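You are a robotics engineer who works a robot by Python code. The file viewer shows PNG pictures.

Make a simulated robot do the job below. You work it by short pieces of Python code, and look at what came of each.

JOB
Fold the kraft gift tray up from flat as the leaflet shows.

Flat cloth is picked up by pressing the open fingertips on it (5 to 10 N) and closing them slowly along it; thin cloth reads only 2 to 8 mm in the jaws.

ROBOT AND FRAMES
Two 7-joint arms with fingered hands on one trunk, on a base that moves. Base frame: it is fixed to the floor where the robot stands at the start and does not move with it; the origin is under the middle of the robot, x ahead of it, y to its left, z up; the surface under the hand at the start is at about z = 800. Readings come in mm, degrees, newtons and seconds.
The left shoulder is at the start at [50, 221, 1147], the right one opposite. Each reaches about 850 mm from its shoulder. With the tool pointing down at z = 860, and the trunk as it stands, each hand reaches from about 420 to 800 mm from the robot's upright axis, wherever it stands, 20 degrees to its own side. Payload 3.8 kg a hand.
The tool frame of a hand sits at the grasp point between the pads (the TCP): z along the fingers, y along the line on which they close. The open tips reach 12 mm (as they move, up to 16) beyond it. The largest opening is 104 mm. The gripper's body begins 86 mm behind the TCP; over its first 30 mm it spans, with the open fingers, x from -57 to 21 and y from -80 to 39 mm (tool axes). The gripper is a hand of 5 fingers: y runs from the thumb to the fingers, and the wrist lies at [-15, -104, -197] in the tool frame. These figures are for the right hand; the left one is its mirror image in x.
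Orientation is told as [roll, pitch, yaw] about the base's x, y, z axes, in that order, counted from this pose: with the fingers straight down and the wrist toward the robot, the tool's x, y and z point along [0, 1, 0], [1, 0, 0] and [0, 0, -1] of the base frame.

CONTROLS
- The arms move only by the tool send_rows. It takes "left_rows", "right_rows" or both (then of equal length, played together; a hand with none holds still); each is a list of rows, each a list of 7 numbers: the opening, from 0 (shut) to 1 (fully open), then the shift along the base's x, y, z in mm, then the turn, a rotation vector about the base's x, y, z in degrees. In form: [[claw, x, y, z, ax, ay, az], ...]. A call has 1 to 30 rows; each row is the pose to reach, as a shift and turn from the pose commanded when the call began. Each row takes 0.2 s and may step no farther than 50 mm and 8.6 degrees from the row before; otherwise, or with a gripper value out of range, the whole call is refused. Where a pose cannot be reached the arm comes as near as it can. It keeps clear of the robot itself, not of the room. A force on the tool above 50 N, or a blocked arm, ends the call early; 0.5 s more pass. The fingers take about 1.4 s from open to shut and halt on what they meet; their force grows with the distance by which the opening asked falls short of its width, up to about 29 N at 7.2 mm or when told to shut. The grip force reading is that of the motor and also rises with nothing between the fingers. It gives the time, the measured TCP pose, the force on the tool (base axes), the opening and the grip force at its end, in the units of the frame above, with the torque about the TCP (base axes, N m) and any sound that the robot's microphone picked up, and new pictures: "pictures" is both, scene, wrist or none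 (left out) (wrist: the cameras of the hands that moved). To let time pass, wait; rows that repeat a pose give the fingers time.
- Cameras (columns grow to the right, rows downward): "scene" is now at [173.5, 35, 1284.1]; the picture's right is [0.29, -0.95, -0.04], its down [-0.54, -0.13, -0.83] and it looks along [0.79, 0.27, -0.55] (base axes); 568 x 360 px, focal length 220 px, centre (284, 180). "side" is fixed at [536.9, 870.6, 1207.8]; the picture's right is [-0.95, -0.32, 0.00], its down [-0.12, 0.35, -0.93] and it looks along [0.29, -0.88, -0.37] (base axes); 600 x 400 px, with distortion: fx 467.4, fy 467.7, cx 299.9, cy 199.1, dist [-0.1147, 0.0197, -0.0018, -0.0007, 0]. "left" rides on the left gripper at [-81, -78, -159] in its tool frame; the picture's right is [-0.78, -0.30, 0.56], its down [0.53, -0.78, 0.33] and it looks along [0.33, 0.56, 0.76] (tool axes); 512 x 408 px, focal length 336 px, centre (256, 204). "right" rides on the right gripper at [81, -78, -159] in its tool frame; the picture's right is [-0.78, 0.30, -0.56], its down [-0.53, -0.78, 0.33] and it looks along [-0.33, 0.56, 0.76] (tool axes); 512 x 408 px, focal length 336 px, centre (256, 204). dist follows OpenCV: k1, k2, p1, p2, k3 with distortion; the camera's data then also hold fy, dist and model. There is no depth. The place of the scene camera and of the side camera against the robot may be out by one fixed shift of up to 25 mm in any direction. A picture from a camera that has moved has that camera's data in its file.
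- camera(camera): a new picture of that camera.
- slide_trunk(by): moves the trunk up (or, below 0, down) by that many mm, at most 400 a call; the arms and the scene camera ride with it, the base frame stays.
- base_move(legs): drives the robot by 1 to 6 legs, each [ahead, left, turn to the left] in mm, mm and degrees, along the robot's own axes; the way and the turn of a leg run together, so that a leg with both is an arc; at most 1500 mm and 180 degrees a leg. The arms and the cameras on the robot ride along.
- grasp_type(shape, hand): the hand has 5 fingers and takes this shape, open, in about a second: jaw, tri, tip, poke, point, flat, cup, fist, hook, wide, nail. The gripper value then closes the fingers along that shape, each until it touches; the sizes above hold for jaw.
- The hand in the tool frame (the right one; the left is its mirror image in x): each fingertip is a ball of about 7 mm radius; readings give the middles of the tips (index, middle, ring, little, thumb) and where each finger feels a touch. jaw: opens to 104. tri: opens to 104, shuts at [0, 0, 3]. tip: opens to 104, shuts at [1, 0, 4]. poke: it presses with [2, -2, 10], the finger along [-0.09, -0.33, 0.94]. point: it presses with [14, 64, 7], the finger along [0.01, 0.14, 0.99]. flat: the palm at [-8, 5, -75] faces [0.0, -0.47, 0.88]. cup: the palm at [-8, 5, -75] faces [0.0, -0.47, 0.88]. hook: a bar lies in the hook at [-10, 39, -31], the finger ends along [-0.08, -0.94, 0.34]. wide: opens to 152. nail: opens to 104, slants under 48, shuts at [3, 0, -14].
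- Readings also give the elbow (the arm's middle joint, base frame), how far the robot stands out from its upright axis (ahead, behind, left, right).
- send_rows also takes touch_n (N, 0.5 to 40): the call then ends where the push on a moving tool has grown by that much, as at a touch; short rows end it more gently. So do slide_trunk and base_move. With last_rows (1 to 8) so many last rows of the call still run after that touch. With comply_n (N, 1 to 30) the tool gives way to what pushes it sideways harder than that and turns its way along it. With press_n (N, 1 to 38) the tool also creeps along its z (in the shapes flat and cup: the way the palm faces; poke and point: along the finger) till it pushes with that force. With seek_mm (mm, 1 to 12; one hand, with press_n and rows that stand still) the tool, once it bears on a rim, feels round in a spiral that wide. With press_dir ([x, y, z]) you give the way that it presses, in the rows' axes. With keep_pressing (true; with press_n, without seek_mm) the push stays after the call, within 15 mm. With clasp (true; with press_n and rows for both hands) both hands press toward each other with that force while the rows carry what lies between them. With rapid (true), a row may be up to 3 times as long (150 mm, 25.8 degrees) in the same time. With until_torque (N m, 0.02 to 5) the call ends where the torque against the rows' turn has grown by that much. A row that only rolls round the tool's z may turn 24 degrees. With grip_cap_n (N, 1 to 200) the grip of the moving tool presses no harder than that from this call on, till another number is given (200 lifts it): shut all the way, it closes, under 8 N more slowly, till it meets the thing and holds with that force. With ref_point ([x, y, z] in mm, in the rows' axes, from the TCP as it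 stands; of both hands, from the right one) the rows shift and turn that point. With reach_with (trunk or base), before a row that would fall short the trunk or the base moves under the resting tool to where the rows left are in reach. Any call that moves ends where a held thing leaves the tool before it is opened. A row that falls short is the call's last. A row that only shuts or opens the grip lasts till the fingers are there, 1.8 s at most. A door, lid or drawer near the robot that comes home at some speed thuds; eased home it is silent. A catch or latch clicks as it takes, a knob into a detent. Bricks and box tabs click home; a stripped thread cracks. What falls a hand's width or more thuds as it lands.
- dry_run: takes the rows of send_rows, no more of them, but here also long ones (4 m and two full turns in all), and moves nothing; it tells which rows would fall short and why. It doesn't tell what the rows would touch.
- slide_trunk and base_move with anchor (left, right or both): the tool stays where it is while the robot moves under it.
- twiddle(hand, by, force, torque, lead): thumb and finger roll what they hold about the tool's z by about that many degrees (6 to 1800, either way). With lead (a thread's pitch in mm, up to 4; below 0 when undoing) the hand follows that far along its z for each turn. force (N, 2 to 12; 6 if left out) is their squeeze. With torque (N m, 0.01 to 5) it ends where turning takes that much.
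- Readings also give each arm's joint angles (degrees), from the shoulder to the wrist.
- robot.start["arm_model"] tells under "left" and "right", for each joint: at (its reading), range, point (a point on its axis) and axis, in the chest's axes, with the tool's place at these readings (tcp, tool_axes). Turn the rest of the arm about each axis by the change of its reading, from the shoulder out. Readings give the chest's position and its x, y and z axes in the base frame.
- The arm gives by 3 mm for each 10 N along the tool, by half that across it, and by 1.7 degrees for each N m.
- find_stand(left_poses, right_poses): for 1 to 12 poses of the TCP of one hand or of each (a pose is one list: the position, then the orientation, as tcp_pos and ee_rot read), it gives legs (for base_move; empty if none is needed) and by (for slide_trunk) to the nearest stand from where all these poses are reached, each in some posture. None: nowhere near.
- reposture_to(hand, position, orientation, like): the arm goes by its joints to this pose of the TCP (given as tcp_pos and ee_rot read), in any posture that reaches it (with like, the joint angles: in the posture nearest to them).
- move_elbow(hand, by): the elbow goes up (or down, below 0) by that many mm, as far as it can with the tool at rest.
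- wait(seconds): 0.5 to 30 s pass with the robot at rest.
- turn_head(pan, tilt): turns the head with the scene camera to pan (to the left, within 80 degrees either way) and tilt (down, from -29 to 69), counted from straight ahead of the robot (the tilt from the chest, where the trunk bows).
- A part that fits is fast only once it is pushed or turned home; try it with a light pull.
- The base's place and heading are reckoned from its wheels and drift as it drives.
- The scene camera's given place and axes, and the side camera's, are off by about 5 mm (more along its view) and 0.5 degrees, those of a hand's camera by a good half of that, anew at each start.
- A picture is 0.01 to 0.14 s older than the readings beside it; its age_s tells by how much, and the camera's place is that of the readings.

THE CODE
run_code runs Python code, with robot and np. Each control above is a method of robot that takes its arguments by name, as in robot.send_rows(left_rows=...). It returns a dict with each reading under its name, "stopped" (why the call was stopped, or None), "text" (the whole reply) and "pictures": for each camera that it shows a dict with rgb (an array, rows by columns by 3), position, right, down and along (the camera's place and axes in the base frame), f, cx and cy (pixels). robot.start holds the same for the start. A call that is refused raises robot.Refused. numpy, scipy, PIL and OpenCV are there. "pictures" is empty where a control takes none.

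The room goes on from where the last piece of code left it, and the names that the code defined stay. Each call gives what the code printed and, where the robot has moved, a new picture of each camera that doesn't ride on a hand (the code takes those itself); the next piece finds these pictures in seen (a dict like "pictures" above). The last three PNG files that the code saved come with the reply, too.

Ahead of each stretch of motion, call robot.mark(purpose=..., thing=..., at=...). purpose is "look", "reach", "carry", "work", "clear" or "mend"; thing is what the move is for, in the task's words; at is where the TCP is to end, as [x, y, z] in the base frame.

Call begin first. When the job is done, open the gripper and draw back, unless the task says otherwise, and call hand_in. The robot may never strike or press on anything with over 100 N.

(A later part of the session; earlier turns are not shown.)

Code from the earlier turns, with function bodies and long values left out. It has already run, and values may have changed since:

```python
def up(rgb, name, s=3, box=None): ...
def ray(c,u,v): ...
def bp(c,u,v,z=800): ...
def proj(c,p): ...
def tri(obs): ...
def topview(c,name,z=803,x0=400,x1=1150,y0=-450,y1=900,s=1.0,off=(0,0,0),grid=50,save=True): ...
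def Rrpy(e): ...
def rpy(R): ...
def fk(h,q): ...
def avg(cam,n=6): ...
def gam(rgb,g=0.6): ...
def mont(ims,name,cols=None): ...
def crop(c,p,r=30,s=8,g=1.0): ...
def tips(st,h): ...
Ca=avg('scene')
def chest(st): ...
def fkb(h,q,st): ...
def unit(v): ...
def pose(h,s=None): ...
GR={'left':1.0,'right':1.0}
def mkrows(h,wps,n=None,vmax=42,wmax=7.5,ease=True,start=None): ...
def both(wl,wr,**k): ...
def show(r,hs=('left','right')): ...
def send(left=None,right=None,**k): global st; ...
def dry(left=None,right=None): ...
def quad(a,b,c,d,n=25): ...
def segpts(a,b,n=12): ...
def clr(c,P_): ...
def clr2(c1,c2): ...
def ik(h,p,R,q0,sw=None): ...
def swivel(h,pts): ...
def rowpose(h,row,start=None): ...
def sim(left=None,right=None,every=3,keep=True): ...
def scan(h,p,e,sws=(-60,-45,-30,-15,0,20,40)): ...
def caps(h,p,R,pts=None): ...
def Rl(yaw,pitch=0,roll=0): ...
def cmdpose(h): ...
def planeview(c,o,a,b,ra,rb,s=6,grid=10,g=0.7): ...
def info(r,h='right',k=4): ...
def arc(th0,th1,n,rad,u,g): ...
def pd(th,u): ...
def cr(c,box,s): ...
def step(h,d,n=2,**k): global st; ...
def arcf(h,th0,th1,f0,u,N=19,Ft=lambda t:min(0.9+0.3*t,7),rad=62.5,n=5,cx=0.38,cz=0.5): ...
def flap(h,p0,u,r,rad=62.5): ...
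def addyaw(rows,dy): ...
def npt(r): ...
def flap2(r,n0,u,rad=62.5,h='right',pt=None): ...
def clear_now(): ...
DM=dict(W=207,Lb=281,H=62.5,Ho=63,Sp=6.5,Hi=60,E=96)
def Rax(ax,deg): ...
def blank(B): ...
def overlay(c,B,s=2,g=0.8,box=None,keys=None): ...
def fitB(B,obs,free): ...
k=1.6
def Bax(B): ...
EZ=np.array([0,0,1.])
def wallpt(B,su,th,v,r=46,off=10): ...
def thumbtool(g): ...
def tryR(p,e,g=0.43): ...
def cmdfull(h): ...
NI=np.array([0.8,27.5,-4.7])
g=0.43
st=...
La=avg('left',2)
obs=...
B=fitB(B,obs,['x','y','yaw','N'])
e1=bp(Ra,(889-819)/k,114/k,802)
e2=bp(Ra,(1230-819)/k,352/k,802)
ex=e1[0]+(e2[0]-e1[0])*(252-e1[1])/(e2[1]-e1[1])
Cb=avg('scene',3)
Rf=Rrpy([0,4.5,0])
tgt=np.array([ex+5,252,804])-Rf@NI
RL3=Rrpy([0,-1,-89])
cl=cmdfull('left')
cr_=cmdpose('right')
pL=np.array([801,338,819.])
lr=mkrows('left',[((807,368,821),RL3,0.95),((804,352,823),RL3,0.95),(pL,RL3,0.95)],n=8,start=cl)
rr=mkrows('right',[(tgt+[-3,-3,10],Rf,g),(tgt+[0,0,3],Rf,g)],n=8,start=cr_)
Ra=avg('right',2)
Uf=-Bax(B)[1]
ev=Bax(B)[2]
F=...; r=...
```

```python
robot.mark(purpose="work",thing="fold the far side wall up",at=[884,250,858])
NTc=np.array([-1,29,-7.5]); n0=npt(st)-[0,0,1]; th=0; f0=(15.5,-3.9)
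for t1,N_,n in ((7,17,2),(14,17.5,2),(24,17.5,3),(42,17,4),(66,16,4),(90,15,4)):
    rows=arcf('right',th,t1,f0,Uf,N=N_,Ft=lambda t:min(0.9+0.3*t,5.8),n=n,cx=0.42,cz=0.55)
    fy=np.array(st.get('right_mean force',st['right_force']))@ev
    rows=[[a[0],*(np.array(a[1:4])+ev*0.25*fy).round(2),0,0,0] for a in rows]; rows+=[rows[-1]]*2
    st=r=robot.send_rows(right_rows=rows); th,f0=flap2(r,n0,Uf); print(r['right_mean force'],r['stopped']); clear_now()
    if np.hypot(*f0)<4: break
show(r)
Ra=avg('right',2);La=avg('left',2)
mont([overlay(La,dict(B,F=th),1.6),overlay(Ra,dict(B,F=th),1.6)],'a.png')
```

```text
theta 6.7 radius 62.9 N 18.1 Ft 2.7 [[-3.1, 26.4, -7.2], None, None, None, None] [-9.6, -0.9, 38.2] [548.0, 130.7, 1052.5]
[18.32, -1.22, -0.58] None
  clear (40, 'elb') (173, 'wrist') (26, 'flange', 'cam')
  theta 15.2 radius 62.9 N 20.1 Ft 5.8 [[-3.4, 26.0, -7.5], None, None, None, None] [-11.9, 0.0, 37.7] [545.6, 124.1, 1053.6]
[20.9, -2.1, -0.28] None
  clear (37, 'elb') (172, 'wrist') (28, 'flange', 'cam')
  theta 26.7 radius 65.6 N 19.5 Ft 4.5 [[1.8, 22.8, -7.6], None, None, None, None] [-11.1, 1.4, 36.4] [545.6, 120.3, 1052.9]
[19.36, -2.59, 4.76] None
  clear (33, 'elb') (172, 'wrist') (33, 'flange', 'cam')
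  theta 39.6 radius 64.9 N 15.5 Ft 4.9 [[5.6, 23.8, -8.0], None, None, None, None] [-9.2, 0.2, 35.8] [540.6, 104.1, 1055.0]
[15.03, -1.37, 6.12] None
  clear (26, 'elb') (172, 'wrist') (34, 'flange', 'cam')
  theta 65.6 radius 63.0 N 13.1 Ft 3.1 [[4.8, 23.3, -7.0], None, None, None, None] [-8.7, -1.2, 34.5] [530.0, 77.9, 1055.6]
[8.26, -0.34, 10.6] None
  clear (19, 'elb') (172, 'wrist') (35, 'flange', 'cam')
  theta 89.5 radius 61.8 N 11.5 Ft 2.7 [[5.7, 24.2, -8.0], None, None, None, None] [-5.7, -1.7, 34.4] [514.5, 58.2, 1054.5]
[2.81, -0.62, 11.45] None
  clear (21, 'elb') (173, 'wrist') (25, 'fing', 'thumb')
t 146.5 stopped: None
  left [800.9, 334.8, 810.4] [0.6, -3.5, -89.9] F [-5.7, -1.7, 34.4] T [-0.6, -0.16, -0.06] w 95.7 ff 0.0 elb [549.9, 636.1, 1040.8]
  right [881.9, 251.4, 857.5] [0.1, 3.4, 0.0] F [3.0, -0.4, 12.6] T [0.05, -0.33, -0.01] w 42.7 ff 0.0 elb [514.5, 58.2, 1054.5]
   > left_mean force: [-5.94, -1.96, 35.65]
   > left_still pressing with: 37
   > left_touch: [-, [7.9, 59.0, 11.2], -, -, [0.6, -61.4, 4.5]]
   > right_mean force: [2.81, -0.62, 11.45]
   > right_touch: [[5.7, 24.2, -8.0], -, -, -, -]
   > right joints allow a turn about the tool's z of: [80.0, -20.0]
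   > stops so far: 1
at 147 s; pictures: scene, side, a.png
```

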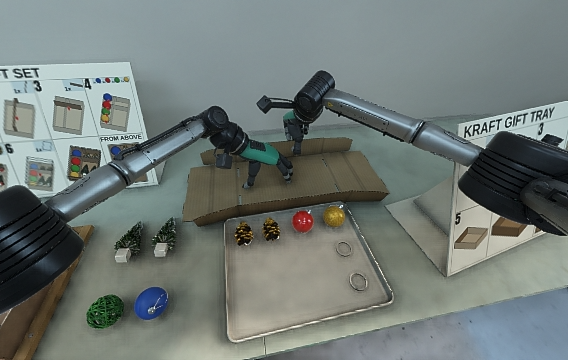

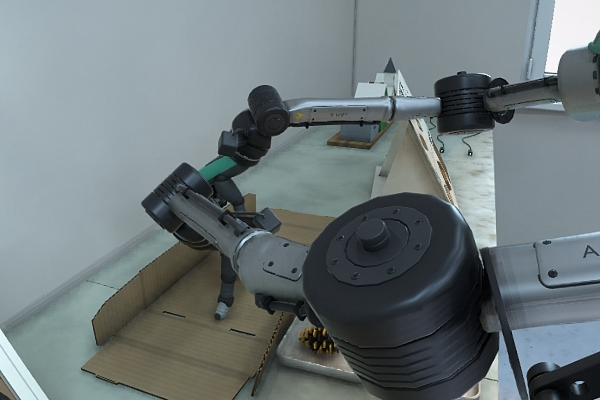

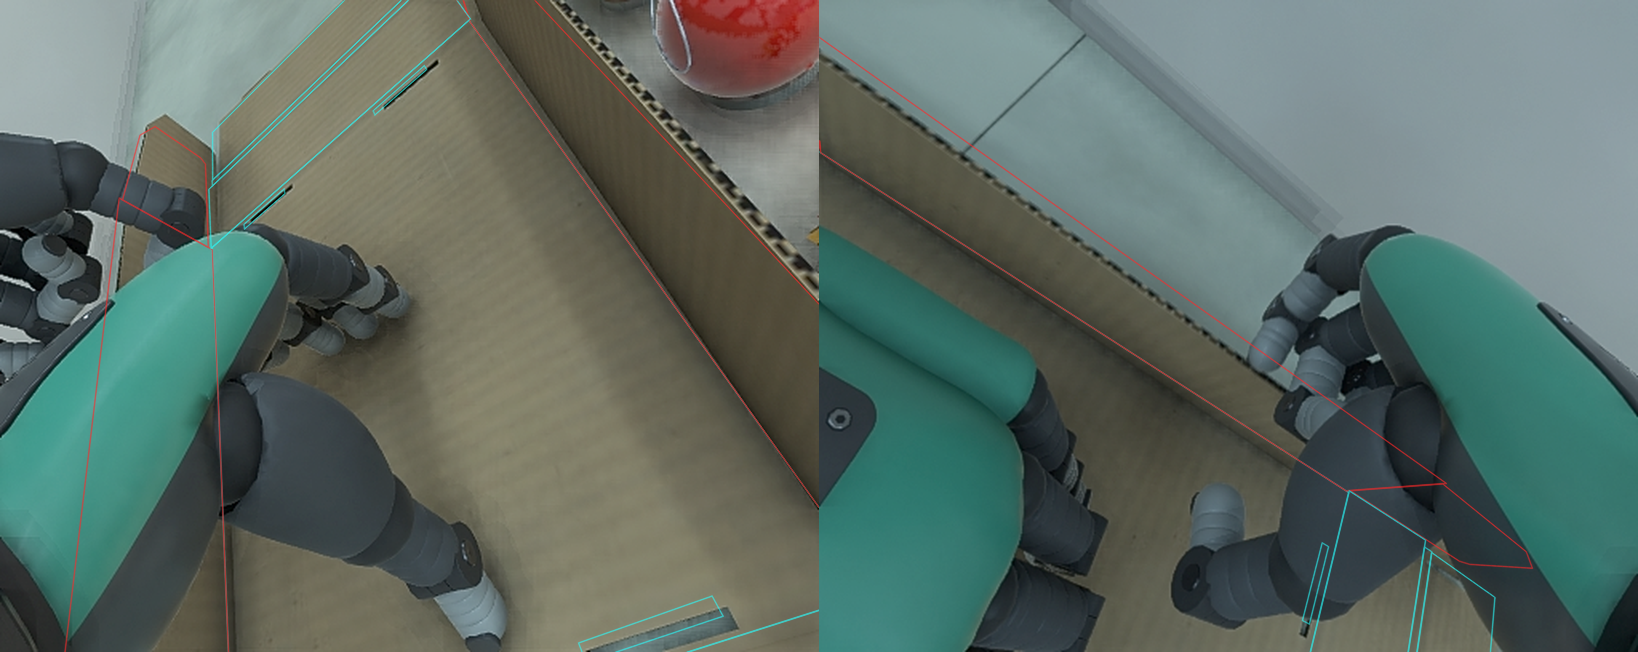

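```python
robot.mark(purpose="reach",thing="hold the floor of the tray blank further left",at=[799,383,813])
cl=cmdfull('left'); print(cl[0],rpy(cl[1]))
RL3=Rrpy([0,0,-89])
lr=mkrows('left',[((801,337,819),RL3,0.95),((800,360,823),RL3,0.95),((799,383,818),RL3,0.95)],n=8,start=cl)
rr=[[g,0,0,min(2.5,0.9*(i+1)),0,0,0] for i in range(8)]
r=send(lr,rr)
r=send(left=[[0.95,0,0,-3,0,0,0]]+[[0.95,0,0,-7,0,0,0]]*3,press_n=16,press_dir=[0,0,-1],keep_pressing=True)
th,f0=flap2(r,n0,Uf)
robot.mark(purpose="work",thing="bend the far side wall past upright",at=[828,252,828])
if np.hypot(*f0)>4:
  for t1,N_,n in ((112,13,4),(132,12,4)):
    rows=arcf('right',th,t1,f0,Uf,N=N_,Ft=lambda t:3.5,n=n,cx=0.42,cz=0.55); rows+=[rows[-1]]*2
    st=r=robot.send_rows(right_rows=rows); th,f0=flap2(r,n0,Uf); print(r['right_mean force'],r['stopped']); clear_now()
    if np.hypot(*f0)<3: break
Ra=avg('right',2);La=avg('left',2)
mont([overlay(La,dict(B,F=th),1.6),overlay(Ra,dict(B,F=th),1.6)],'a.png')
```

```text
[804.  342.  787.7] [  0.2  -1.  -89. ]
t 149.7 stopped: None
  left [799.4, 383.0, 817.9] [-0.5, -0.4, -89.1] F [-0.2, 0.2, -0.2] T [0.0, 0.03, 0.01] w 94.4 ff 0.1 elb [546.6, 678.8, 1041.8]
  right [884.6, 250.7, 858.3] [0.1, 3.3, 0.0] F [3.3, -0.7, 16.4] T [0.08, -0.39, -0.04] w 44.6 ff 0.0 elb [515.9, 54.9, 1054.6]
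   > right_touch: [[4.8, 25.3, -6.4], -, -, -, -]
   > left joints allow a turn about the tool's z of: [20.0, -160.0]
   > right joints allow a turn about the tool's z of: [80.0, -20.0]
   > stops so far: 1
t 151.0 stopped: None
  left [799.6, 381.4, 812.4] [0.1, -1.8, -89.0] F [-1.1, 4.1, 18.7] T [-0.48, -0.13, 0.04] w 96.6 ff 0.0 elb [543.4, 677.4, 1033.9]
  right [884.3, 250.8, 858.4] [0.3, 3.0, -0.2] F [4.5, 0.0, 15.9] T [0.09, -0.45, -0.06] w 47.3 ff 0.0 elb [515.9, 54.9, 1054.6]
   > left_mean force: [-0.33, 2.64, 19.02]
   > left_still pressing with: 16
   > left_touch: [-, [8.4, 56.9, 11.6], -, -, [-0.6, -58.2, 8.2]]
   > right_mean force: [4.03, -0.43, 16.23]
   > right_touch: [[3.0, 28.2, -5.8], -, -, -, -]
   > left joints allow a turn about the tool's z of: [20.0, -160.0]
   > stops so far: 1
  theta 87.4 radius 63.0 N 16.4 Ft 3.3 [[3.0, 28.2, -5.8], None, None, None, None] [-1.1, 4.1, 18.7] [515.9, 54.9, 1054.6]
  theta 113.1 radius 62.5 N 11.3 Ft 3.3 [[5.7, 24.9, -6.5], None, None, None, None] [-0.9, 6.2, 15.5] [503.9, 39.2, 1051.1]
[-1.44, -1.33, 11.68] None
  clear (25, 'elb') (147, 'wrist') (59, 'fing', 'thumb')
  theta 131.2 radius 62.2 N 12.7 Ft 3.7 [[4.8, 25.3, -7.3], None, None, None, None] [1.1, 3.2, 14.3] [496.2, 31.2, 1047.1]
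[-5.58, 0.88, 11.96] None
  clear (26, 'fore') (148, 'wrist') (56, 'fing', 'thumb')
at 155 s; pictures: scene, side, a.png
```

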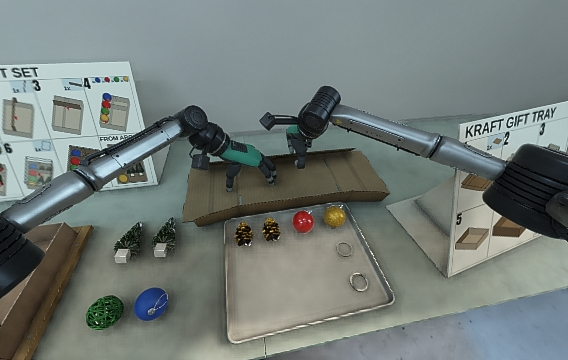

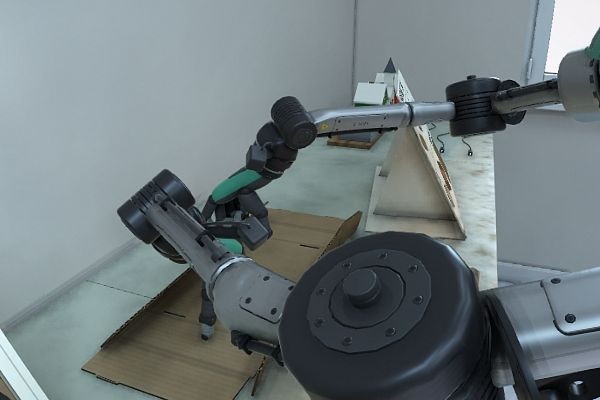

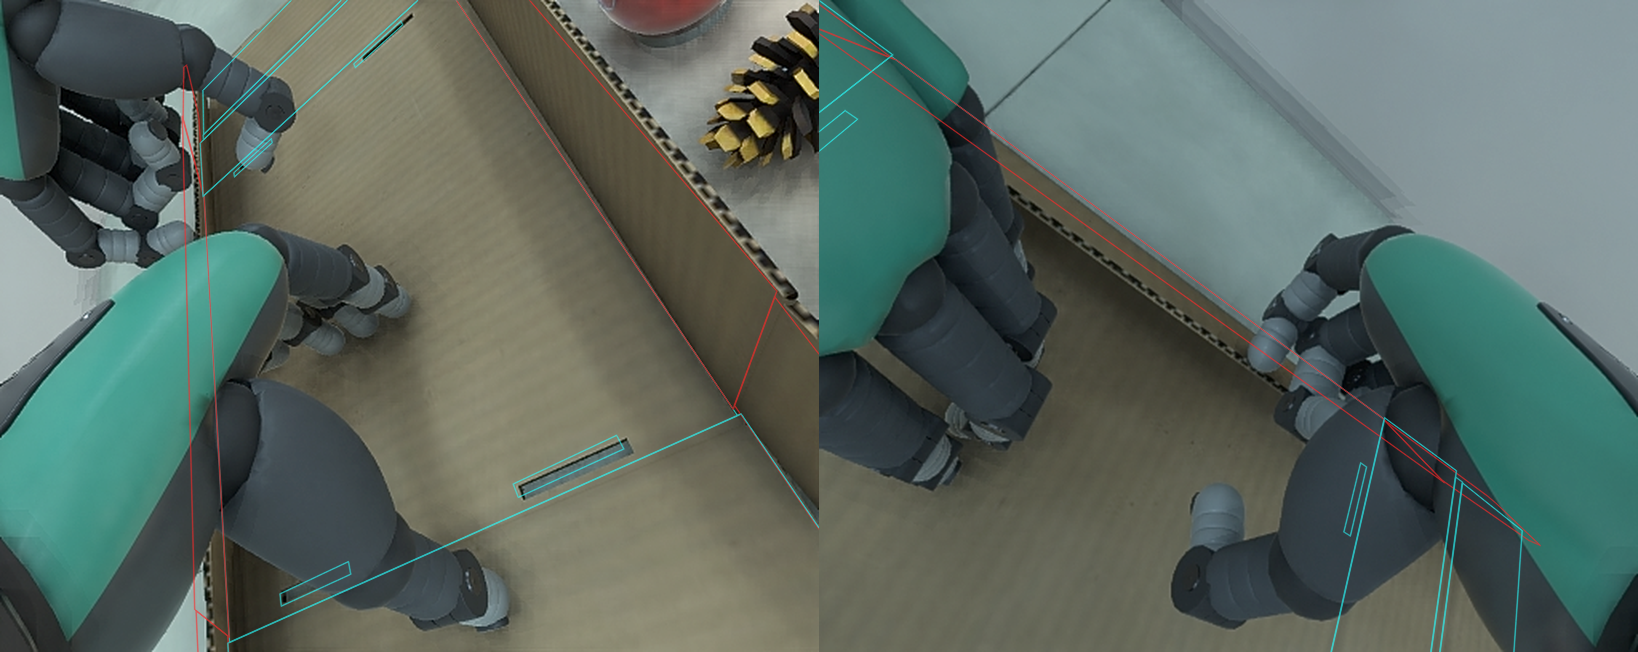

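```python
rows=arcf('right',th,148,f0,Uf,N=9,Ft=lambda t:3.5+max(0,t-140)*0.45,n=4,cx=0.42,cz=0.55); rows+=[rows[-1]]*2
st=r=robot.send_rows(right_rows=rows); th,f0=flap2(r,n0,Uf); print(r['right_mean force'],r['stopped']); clear_now()
Ra=avg('right',2);La=avg('left',2)
mont([overlay(La,dict(B,F=th),1.6),overlay(Ra,dict(B,F=th),1.6)],'a.png')
```

```text
theta 141.6 radius 64.4 N 15.6 Ft 15.6 [[3.8, 29.3, -7.4], None, None, None, None] [1.2, 3.3, 16.2] [488.3, 21.8, 1045.3]
[-2.55, 0.38, 21.9] None
  clear (28, 'fore') (148, 'wrist') (56, 'fing', 'thumb')
at 156 s; pictures: scene, side, a.png
```

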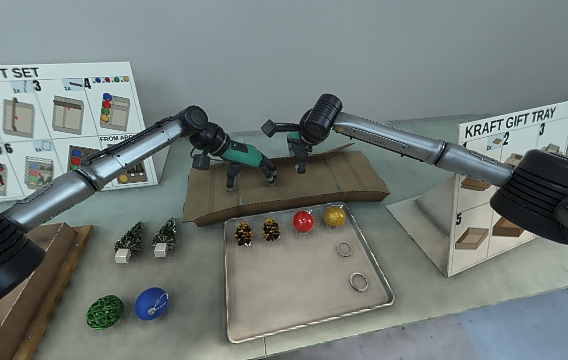

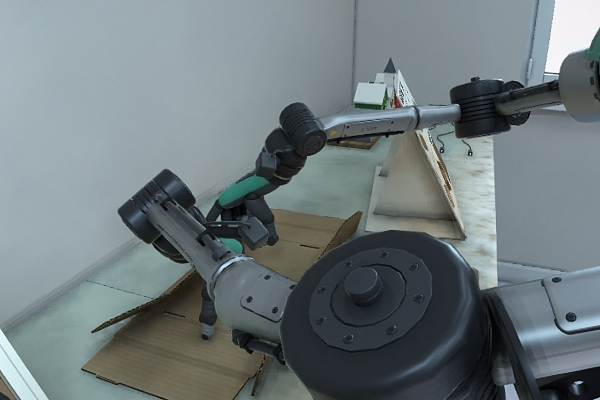

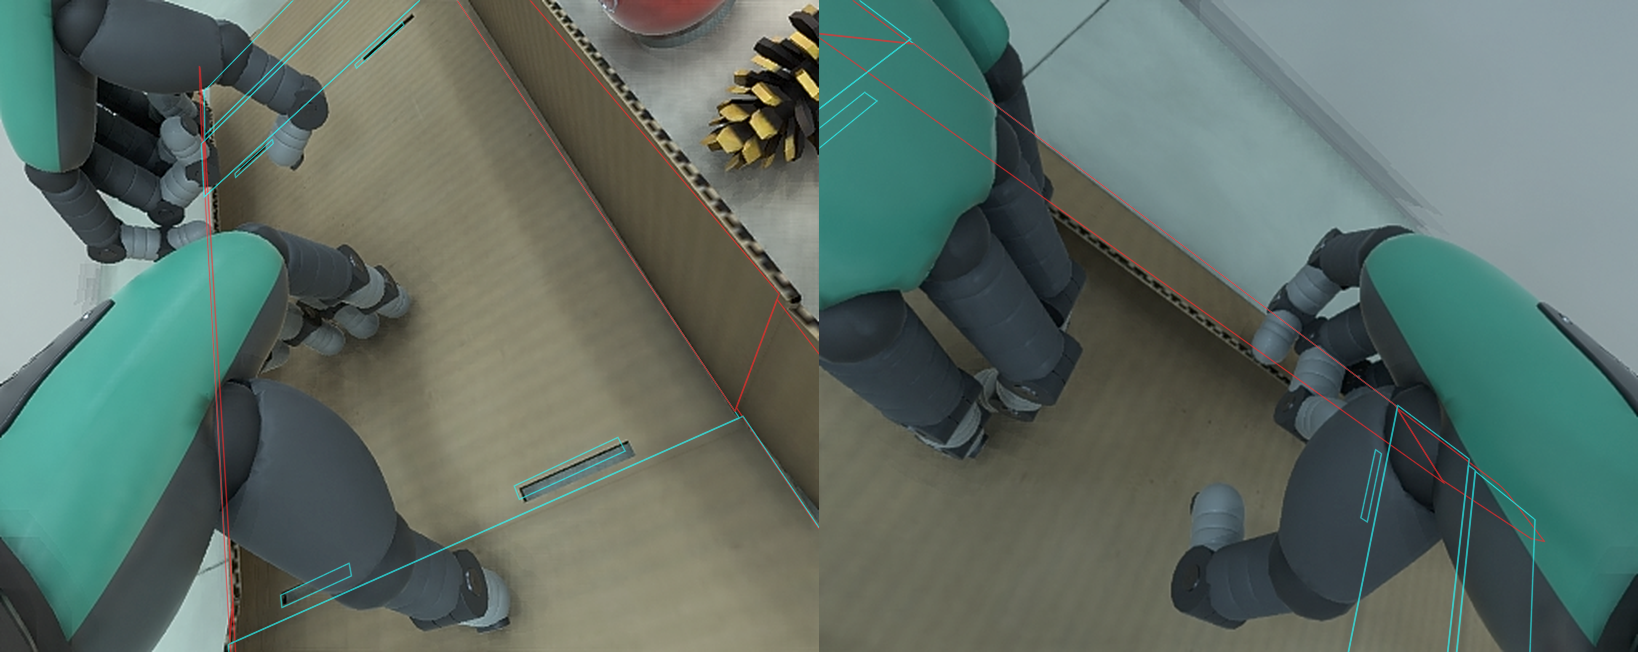

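```python
cr_=cmdfull('right'); Rc=pose('right')[1]
def nailpt(t,rad=62.5): a=np.radians(t); return n0+Uf*(62.5-rad*np.cos(a))+EZ*rad*np.sin(a)
wps=[(nailpt(t,rd)-Rc@NTc,Rc,g) for t,rd in ((132,60),(115,60),(98,60.5),(82,62))]
wps+=[(nailpt(76,76)-Rc@NTc,Rrpy([0,2,-4]),g),((895,205,897),Rrpy([0,0,-25]),g),((890,160,897),Rrpy([0,0,-50]),g)]
robot.mark(purpose="clear",thing="far side wall",at=[890,160,897])
rr=mkrows('right',wps,vmax=20,start=cr_); sim(None,rr); dry(right=rr)
r=send(right=rr); clear_now()
robot.mark(purpose="reach",thing="far right ear",at=[905,125,850])
st=r=robot.grasp_type(shape='point',hand='right'); GR['right']=1.0; print(r['right_fingertips'],r['right_grip_width'])
Ra=avg('right',2);La=avg('left',2)
mont([overlay(La,dict(B,F=75),1.6),overlay(Ra,dict(B,F=75),1.6)],'a.png')
```

```text
2  r [860. 254. 861.] e0 q[  73.   40.  -70.   87. -135.   66. -132.] (29, 'fore') (148, 'wrist') (59, 'fing', 'thumb')
5  r [904. 252. 885.] e0 q[  79.   33.  -72.   74. -134.   67. -130.] (22, 'elb') (148, 'wrist') (74, 'flange', 'cam')
8  r [898. 201. 909.] e0 q[  80.   35.  -71.   77. -142.   80. -111.] (26, 'elb') (148, 'wrist') (111, 'fing', 'thumb')
11  r [894. 165. 909.] e0 q[  82.   33.  -71.   71. -145.   90.  -97.] (25, 'elb') (148, 'wrist') (132, 'fing', 'thumb')
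12  r [894. 162. 909.] e0 q[  82.   32.  -71.   71. -145.   91.  -96.] (24, 'elb') (148, 'wrist') (134, 'fing', 'thumb')
every row is in reach
right fingertips at the last pose, as now bent (base frame): [[911.0, 137.0, 911.0], [881.0, 157.0, 945.0], [867.0, 150.0, 954.0], [857.0, 143.0, 960.0], [871.0, 185.0, 913.0]]
t 160.0 stopped: None
  left [799.9, 380.6, 813.5] [-0.1, -1.5, -89.0] F [-2.6, 2.8, 17.7] T [-0.32, -0.11, 0.08] w 91.9 ff 0.1 elb [545.5, 676.7, 1038.1]
  right [889.9, 161.3, 897.4] [0.1, 0.6, -50.1] F [0.3, 0.5, -0.1] T [-0.03, 0.01, -0.02] w 45.1 ff 0.0 elb [527.6, 70.4, 1070.8]
   > left_still pressing with: 16
   > left_touch: [-, [10.2, 58.4, 10.3], -, -, [-2.9, -60.6, 7.5]]
   > right joints allow a turn about the tool's z of: [40.0, -60.0]
   > stops so far: 1
  clear (19, 'elb') (150, 'wrist') (129, 'fing', 'thumb')
[[14.1, 66.2, -2.0], [-9.7, -8.0, -55.2], [-25.2, -10.4, -59.0], [-37.0, -11.2, -60.4], [19.5, 33.2, -26.5]] 0.0
at 162 s; pictures: scene, side, a.png
```

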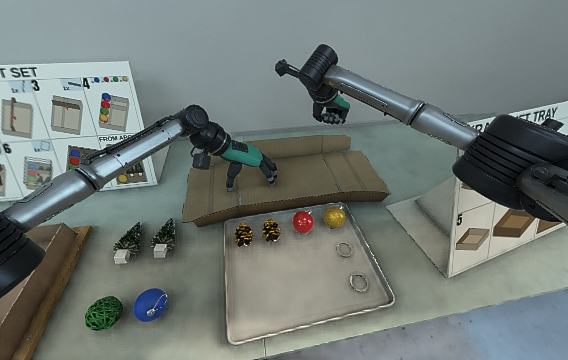

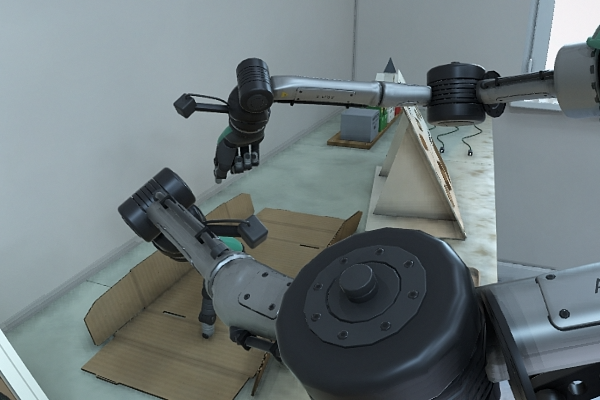

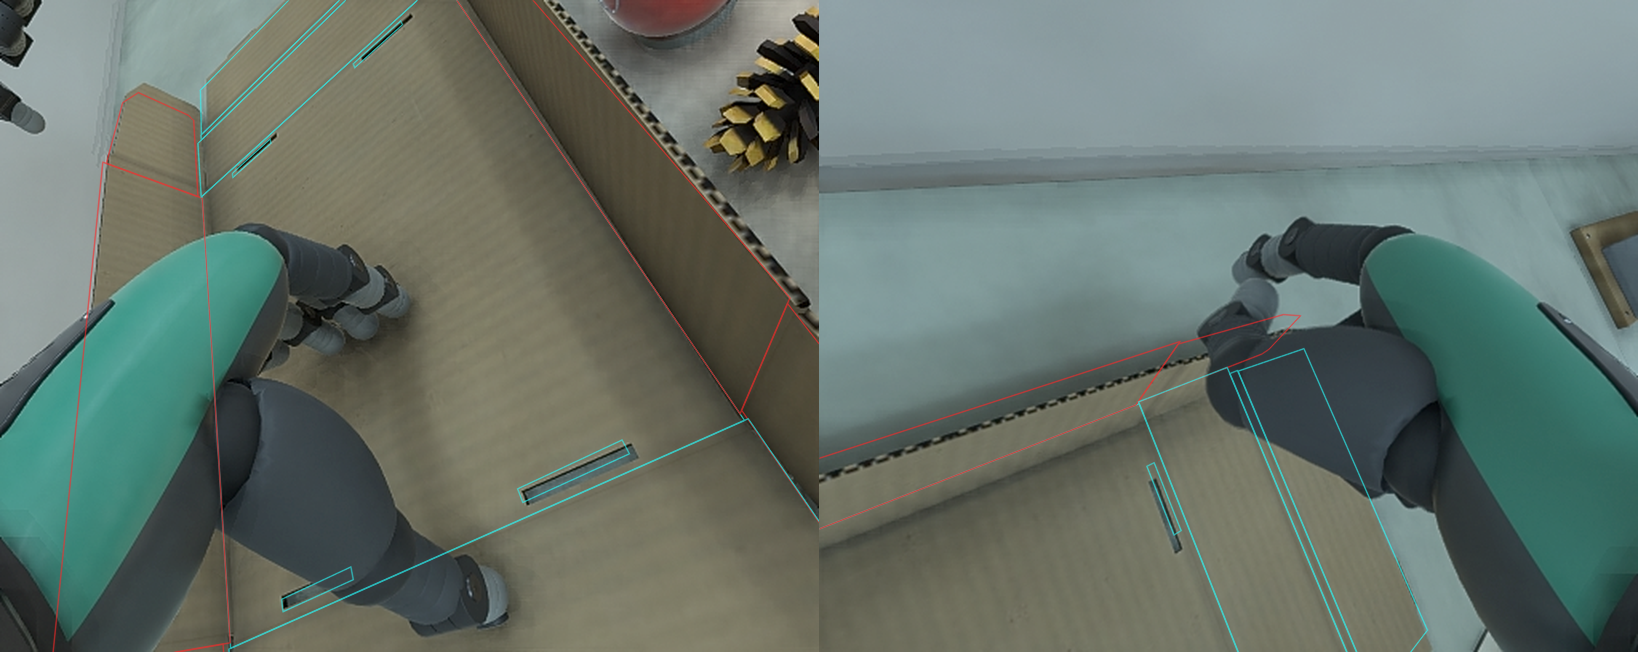

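```python
obs=[(La,'slot-11',0,527/k,505/k),(La,'slot-11',1,639/k,456/k),(La,'slot11',1,286/k,610/k),(La,'base',1,203/k,195/k),(La,'slot-1-1',0,361/k,61/k),(La,'slot-1-1',1,412/k,16/k),(La,'N',(2,3),548/k,5/k),(La,'N',2,806/k,299/k),
     (La,'F',3,107/k,156/k),(La,'F',(2,3),93/k,305/k),(La,'FR',3,141/k,83/k),(La,'FR',4,124/k,100/k)]
B=fitB(dict(B,F=75),obs,['x','y','yaw','N','F','FR'])
obs=[(Ra,'slot1-1',1,(1151-819)/k,479/k),(Ra,'slot1-1',0,(1182-819)/k,550/k),(Ra,'F',(2,3),(822-819)/k,476/k),(Ra,'F',(2,3),(1160-819)/k,369/k),(Ra,'base',(1,2),(822-819)/k,548/k),(Ra,'base',(1,2),(1100-819)/k,442/k)]
BR=fitB(B,obs,['x','y','yaw','F'])
def earpt(B,su,sv,beta,wall,s=55,z=848,off=9.5):
    c,eu,ev=Bax(B); a=np.radians(wall); b=np.radians(beta)
    d=su*np.cos(a)*eu+np.sin(a)*EZ; nin=-su*np.sin(a)*eu+np.cos(a)*EZ
    t=sv*ev*np.cos(b)+nin*np.sin(b); no=sv*ev*np.sin(b)-nin*np.cos(b)
    p=c+su*DM['W']/2*eu+sv*(DM['Lb']/2-2)*ev+s*t+off*no
    return p+d*(z-p[2])/d[2]
PT={'right':np.array([14.1,66,-2.]),'left':np.array([-14.1,66,-2.])}
def fw(h,p,yaw,pitch=0): R=Rrpy([0,pitch,yaw]); return (np.array(p)-R@PT[h],R,1.0)
Bm=dict(B,x=(B['x']+BR['x'])/2,y=(B['y']+BR['y'])/2)
p_s=earpt(Bm,1,-1,-22,73,off=13); print(p_s)
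wps=[fw('right',p_s+[0,0,32],-58),fw('right',p_s,-60)]
for be,wl_,yw in ((10,82,-62),(40,84,-64),(70,80,-62),(100,74,-56),(125,70,-50)):
    wps.append(fw('right',earpt(Bm,1,-1,be,wl_),yw)); print(be,earpt(Bm,1,-1,be,wl_))
rr=mkrows('right',wps,vmax=17); print(len(rr)); sim(None,rr,every=2); dry(right=rr)
```

```text
{'x': 807.5, 'y': 281.0, 'yaw': -1.5, 'N': 76.3, 'F': 76.5, 'FR': -1.2} res [ 1.2 -0.9 -1.  -0.3  0.2  0.6  1.7 -1.2 -1.6 -0.4 -3.5  0.8 -0.6 -0.   0.7  0.2  0.2  0.3  0.4  4.1  1.4 -0.8]
{'x': 804.2, 'y': 284.7, 'yaw': -2.1, 'N': 76.3, 'F': 74.2, 'FR': -1.2} res [ 2.7  1.4 -0.3  0.5 -0.9  1.2 -0.6 -2.7]
[952.8  94.3 848. ]
10 [910.6  85.7 848. ]
40 [881.1  94.1 848. ]
70 [864. 115. 848.]
100 [861.  143.1 848. ]
125 [869.5 166.4 848. ]
14
1  r [901. 147. 888.] e0 q[  79.   29.  -68.   64. -147.   91.  -95.] (20, 'elb') (150, 'wrist') (138, 'fing', 'thumb')
3  r [907. 144. 854.] e0 q[  78.   26.  -69.   56. -149.   88.  -92.] (23, 'elb') (150, 'wrist') (131, 'fing', 'thumb')
5  r [891. 141. 846.] e0 q[  75.   29.  -68.   62. -149.   91.  -89.] (18, 'elb') (150, 'wrist') (125, 'fing', 'thumb')
7  r [853. 141. 846.] e0 q[  72.   35.  -67.   75. -149.   97.  -84.] (17, 'elb') (150, 'wrist') (115, 'fing', 'thumb')
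9  r [825. 160. 846.] e0 q[  70.   37.  -67.   84. -149.  101.  -80.] (20, 'elb') (150, 'wrist') (96, 'fing', 'thumb')
11  r [812. 191. 846.] e0 q[  69.   37.  -68.   90. -150.  100.  -81.] (20, 'elb') (150, 'wrist') (73, 'fing', 'thumb')
13  r [816. 208. 846.] e0 q[  69.   36.  -68.   90. -150.   98.  -85.] (19, 'elb') (150, 'wrist') (60, 'fing', 'thumb')
every row is in reach
right fingertips at the last pose, as now bent (base frame): [[868.0, 168.0, 846.0], [804.0, 207.0, 904.0], [791.0, 199.0, 909.0], [782.0, 192.0, 913.0], [849.0, 195.0, 873.0]]
at 164 s; pictures: scene, side
```

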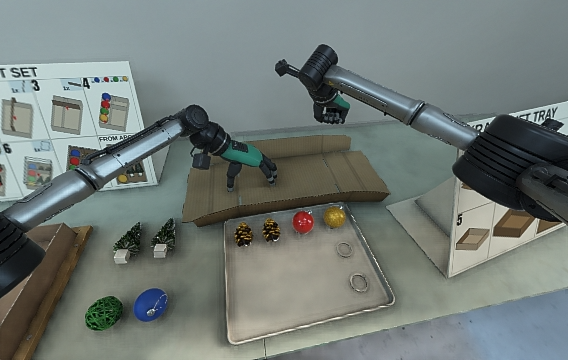

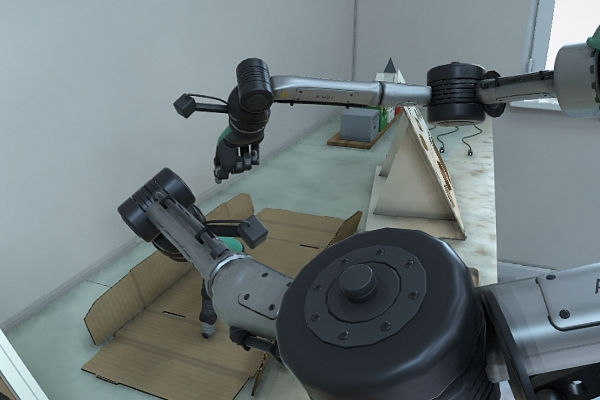

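```python
p_s=earpt(Bm,1,-1,-8,74,off=14)
wps=[fw('right',p_s+[2,0,30],-56),fw('right',p_s,-60)]
for be,wl_,yw in ((10,81,-62),(40,83,-64),(70,80,-62),(100,74,-56),(125,70,-50)): wps.append(fw('right',earpt(Bm,1,-1,be,wl_),yw))
robot.mark(purpose="work",thing="fold the far right ear in",at=fw('right',earpt(Bm,1,-1,172,66),-40)[0].round().tolist())
r=send(right=mkrows('right',wps,vmax=17)); info(r,k=0)
L1=avg('left',1)
wps=[fw('right',earpt(Bm,1,-1,be,wl_),yw) for be,wl_,yw in ((142,68,-46),(158,67,-42),(174,66,-40))]
r=send(right=mkrows('right',wps,vmax=7,ease=False),touch_n=4); info(r,k=0); clear_now()
Ra=avg('right',2);La=avg('left',2)
mont([overlay(L1,dict(B,F=72,FR=125),1.6),overlay(La,dict(B,F=66,FR=170),1.6)],'a.png'); up(Ra['rgb'],'b.png',2)
```

```text
t 167.3 stopped: None
  left [800.3, 381.0, 813.8] [-0.1, -1.3, -89.1] F [0.1, 2.4, 15.8] T [-0.21, -0.03, -0.05] w 90.5 ff 0.1 elb [546.5, 677.4, 1033.7]
  right [817.7, 207.3, 847.4] [0.0, -0.1, -49.9] F [-0.4, -1.7, -0.1] T [-0.01, -0.01, -0.09] w 95.8 ff 0.1 elb [513.3, 40.9, 1066.2]
   > left_still pressing with: 16
   > left_touch: [-, [9.8, 59.1, 11.0], -, -, [-3.9, -61.7, 8.6]]
   > right_touch: [[18.9, 60.4, 0.0], -, -, -, -]
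   > right joints allow a turn about the tool's z of: [80.0, -80.0]
   > stops so far: 1
  tip [866.4 168.7 846. ] tool [12.4, 60.9, 1.5] touch [[18.9, 60.4, 0.0], None, None, None, None]
  touch 0 [871.1 173.3 847.5] rel [4.6 4.6 1.5]
t 169.5 stopped: None
  left [800.3, 380.7, 813.7] [-0.1, -1.3, -89.2] F [0.5, 2.4, 15.6] T [-0.31, -0.12, -0.01] w 89.7 ff 0.0 elb [546.5, 677.4, 1033.7]
  right [851.1, 226.8, 843.9] [-0.4, -0.1, -40.3] F [-0.5, 0.9, -0.3] T [-0.01, -0.05, -0.05] w 0.0 ff 0.1 elb [523.0, 58.8, 1065.4]
   > left_still pressing with: 16
   > left_touch: [-, [10.3, 58.9, 11.6], -, -, [-3.2, -60.7, 9.6]]
   > right_touch: [[18.9, 71.0, 4.6], -, -, -, -]
   > right joints allow a turn about the tool's z of: [70.0, -70.0]
   > stops so far: 1
  tip [908.2 195.3 844. ] tool [12.9, 63.9, -0.1] touch [[18.9, 71.0, 4.6], None, None, None, None]
  touch 0 [917.5 195.3 839.3] rel [ 9.3 -0.  -4.7]
  clear (19, 'elb') (149, 'wrist') (46, 'fing', 'thumb')
at 170 s; pictures: scene, side, a.png, b.png
```

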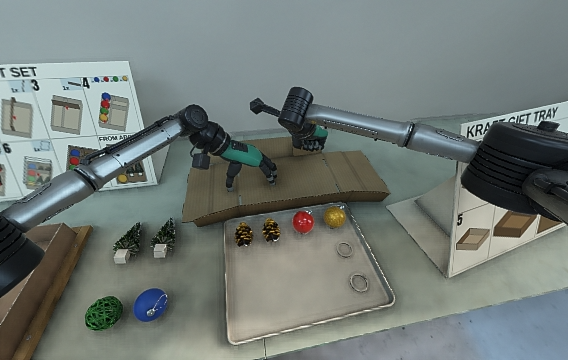

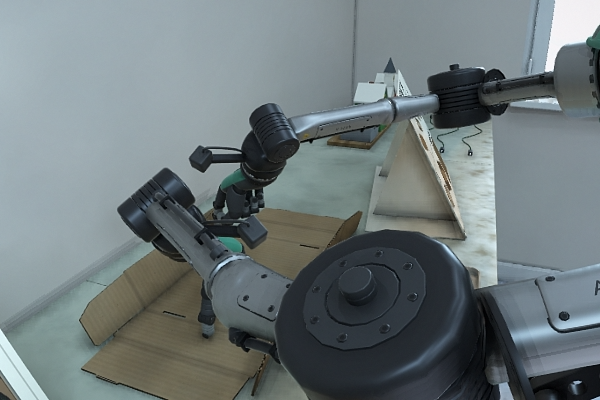

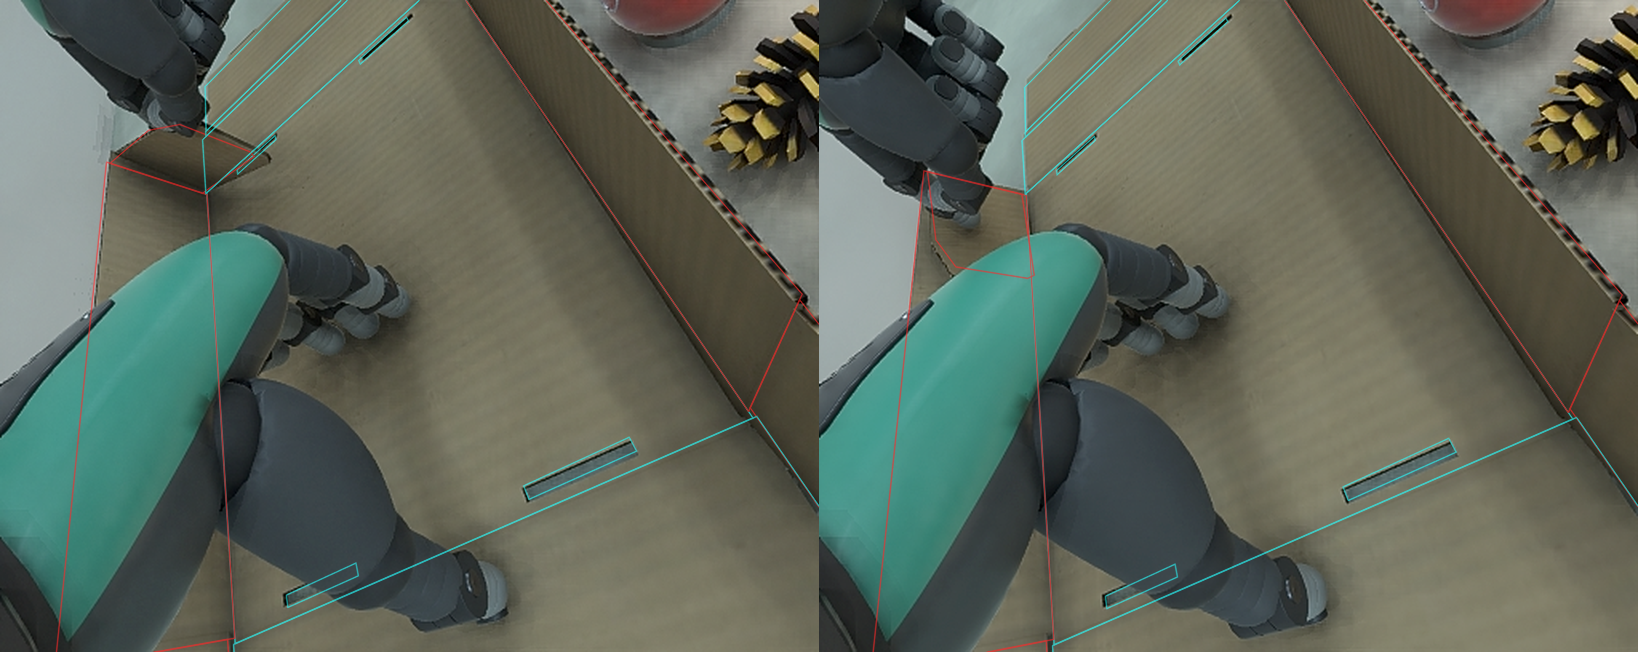

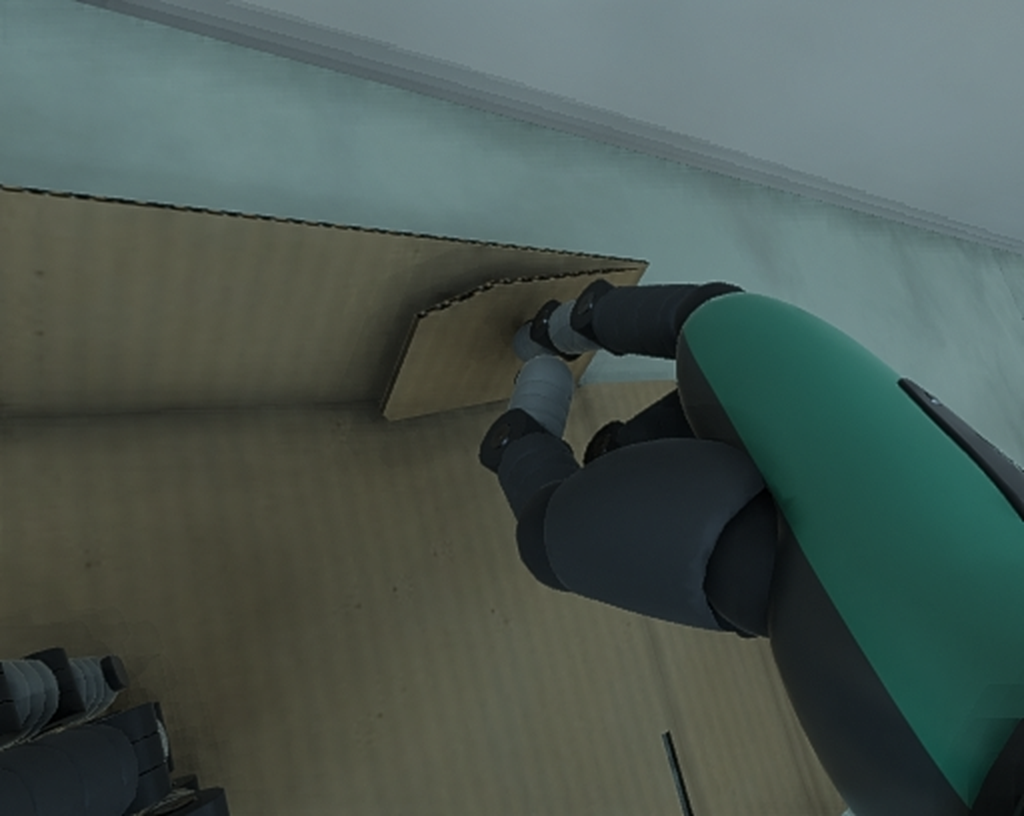

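```python
pe=earpt(Bm,1,-1,174,66)
wps=[fw('right',pe+[5,0,0],-40)]
r=send(right=mkrows('right',wps,vmax=3,ease=False),touch_n=4)
wps=[fw('right',earpt(Bm,1,-1,150,68),-43),fw('right',earpt(Bm,1,-1,120,71),-48),fw('right',earpt(Bm,1,-1,85,75,z=858),-54),fw('right',earpt(Bm,1,-1,70,75,z=893),-58)]
p_s=earpt(Bm,-1,-1,-22,76,off=14); print(p_s)
wps+=[fw('right',[760,98,900],-63),fw('right',p_s+[6,0,40],-66)]
rr=mkrows('right',wps,vmax=30); print(len(rr)); sim(None,rr,every=2); dry(right=rr)
for p,yw in ((p_s,-66),(earpt(Bm,-1,-1,60,80),-66),(earpt(Bm,-1,-1,120,72),-55),(earpt(Bm,-1,-1,175,64),-45)):
    a,R,_=fw('right',p,yw); scan('right',a.round(),(0,0,yw)); 
```

```text
t 172.7 stopped: None
  left [800.2, 380.5, 813.8] [-0.1, -1.3, -89.2] F [0.5, 2.3, 16.1] T [-0.39, -0.1, -0.05] w 90.2 ff 0.0 elb [546.5, 677.4, 1033.7]
  right [856.4, 225.0, 845.7] [0.2, -0.1, -39.8] F [-1.7, -0.4, 0.9] T [-0.05, -0.03, -0.08] w 96.0 ff 0.1 elb [521.2, 58.5, 1068.5]
   > left_still pressing with: 16
   > left_touch: [-, [9.5, 58.2, 12.0], -, -, [-3.0, -61.3, 9.7]]
   > right_touch: [[17.2, 67.5, 5.0], -, -, -, -]
   > right joints allow a turn about the tool's z of: [70.0, -60.0]
   > stops so far: 1
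[651.4 102.6 848. ]
14
1  r [829. 220. 846.] e0 q[  78.   38.  -80.   89. -143.   90.  -85.] (24, 'elb') (149, 'wrist') (53, 'fing', 'thumb')
3  r [815. 173. 857.] e0 q[  77.   42.  -78.   91. -141.   96.  -79.] (29, 'fore') (149, 'wrist') (95, 'fing', 'thumb')
5  r [827. 160. 893.] e0 q[  82.   41.  -77.   87. -138.  100.  -79.] (30, 'fore') (149, 'wrist') (116, 'fing', 'thumb')
7  r [767. 152. 897.] e0 q[  79.   50.  -75.  103. -137.  106.  -72.] (39, 'fore') (149, 'wrist') (136, 'fing', 'thumb')
9  r [702. 151. 898.] e0 q[  74.   57.  -73.  118. -136.  112.  -65.] (61, 'fore') (149, 'wrist') (157, 'flange', 'cam')
11  r [646. 154. 891.] e0 q[  72.   62.  -74.  129. -134.  115.  -57.] (82, 'palmB') (149, 'wrist') (164, 'cam', 'cam')
13  r [618. 157. 886.] e0 q[  75.   64.  -79.  134. -132.  115.  -51.] (80, 'palmB') (149, 'wrist') (165, 'cam', 'cam')
every row is in reach
right fingertips at the last pose, as now bent (base frame): [[655.0, 108.0, 887.0], [605.0, 162.0, 945.0], [590.0, 158.0, 950.0], [579.0, 153.0, 954.0], [645.0, 139.0, 914.0]]
right [612. 157. 846.] (0, 0, -66) -60:85(e3) -45:86 -30:86 -15:86 0:86 20:86 40:87 [  57.   62.  -69.  133. -143.  115.  -53.]
right [693. 165. 846.] (0, 0, -66) -60:55(e3) -45:55 -30:54 -15:54 0:58 20:73 40:104 [  63.   53.  -69.  116. -143.  112.  -61.]
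right [690. 211. 846.] (0, 0, -55) -60:48(e3) -45:48 -30:48 -15:56 0:66 20:86 40:125 [  66.   49.  -74.  119. -145.  110.  -65.]
right [637. 238. 846.] (0, 0, -45) -60:64(e4) -45:63 -30:62 -15:66 0:77 20:102 40:148 [  65.   52.  -78.  131. -147.  110.  -65.]
at 174 s; pictures: scene, side
```

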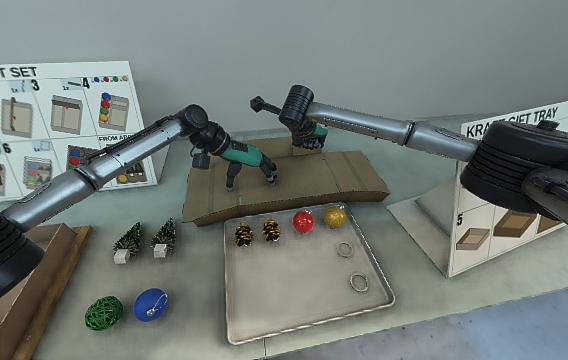

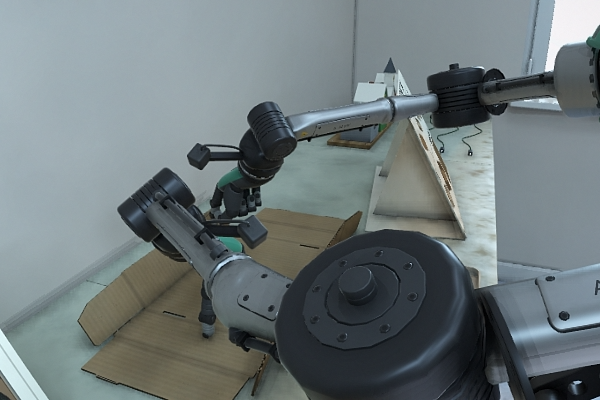

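```python
robot.mark(purpose="reach",thing="near right ear",at=fw('right',p_s,-48)[0].round().tolist())
p_s=earpt(Bm,-1,-1,-17,76,off=14)
wps=[fw('right',earpt(Bm,1,-1,150,68),-43),fw('right',earpt(Bm,1,-1,120,71),-48),fw('right',earpt(Bm,1,-1,85,75,z=858),-52),fw('right',earpt(Bm,1,-1,70,75,z=893),-53),
     fw('right',[760,100,900],-51),fw('right',p_s+[6,0,40],-48),fw('right',p_s+[0,0,12],-48)]
rr=mkrows('right',wps,vmax=28); dry(right=rr)
r=send(right=rr); clear_now()
Ra=avg('right',2);La=avg('left',3)
mont([overlay(La,dict(B,FR=85,NR=-12),1.6),overlay(Ra,dict(Bm,FR=85,NR=-12),1.6)],'a.png')
```

```text
every row is in reach
right fingertips at the last pose, as now bent (base frame): [[653.0, 104.0, 859.0], [588.0, 140.0, 917.0], [575.0, 132.0, 922.0], [566.0, 124.0, 926.0], [634.0, 131.0, 886.0]]
t 177.9 stopped: None
  left [799.9, 380.7, 813.4] [-0.1, -1.3, -89.1] F [-0.2, 1.8, 16.2] T [-0.26, -0.06, 0.02] w 89.5 ff 0.1 elb [546.5, 677.4, 1033.7]
  right [598.6, 140.7, 860.7] [0.2, 0.2, -48.2] F [-0.4, -0.1, -0.4] T [-0.01, -0.04, -0.01] w 96.0 ff 0.1 elb [361.2, -77.9, 1108.0]
   > left_still pressing with: 16
   > left_touch: [-, [10.6, 59.1, 11.7], -, -, [-4.2, -61.4, 8.7]]
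   > right joints allow a turn about the tool's z of: [270.0, 0.0]
   > stops so far: 1
  clear (58, 'palmB') (150, 'wrist') (185, 'cam', 'cam')
at 178 s; pictures: scene, side, a.png
```

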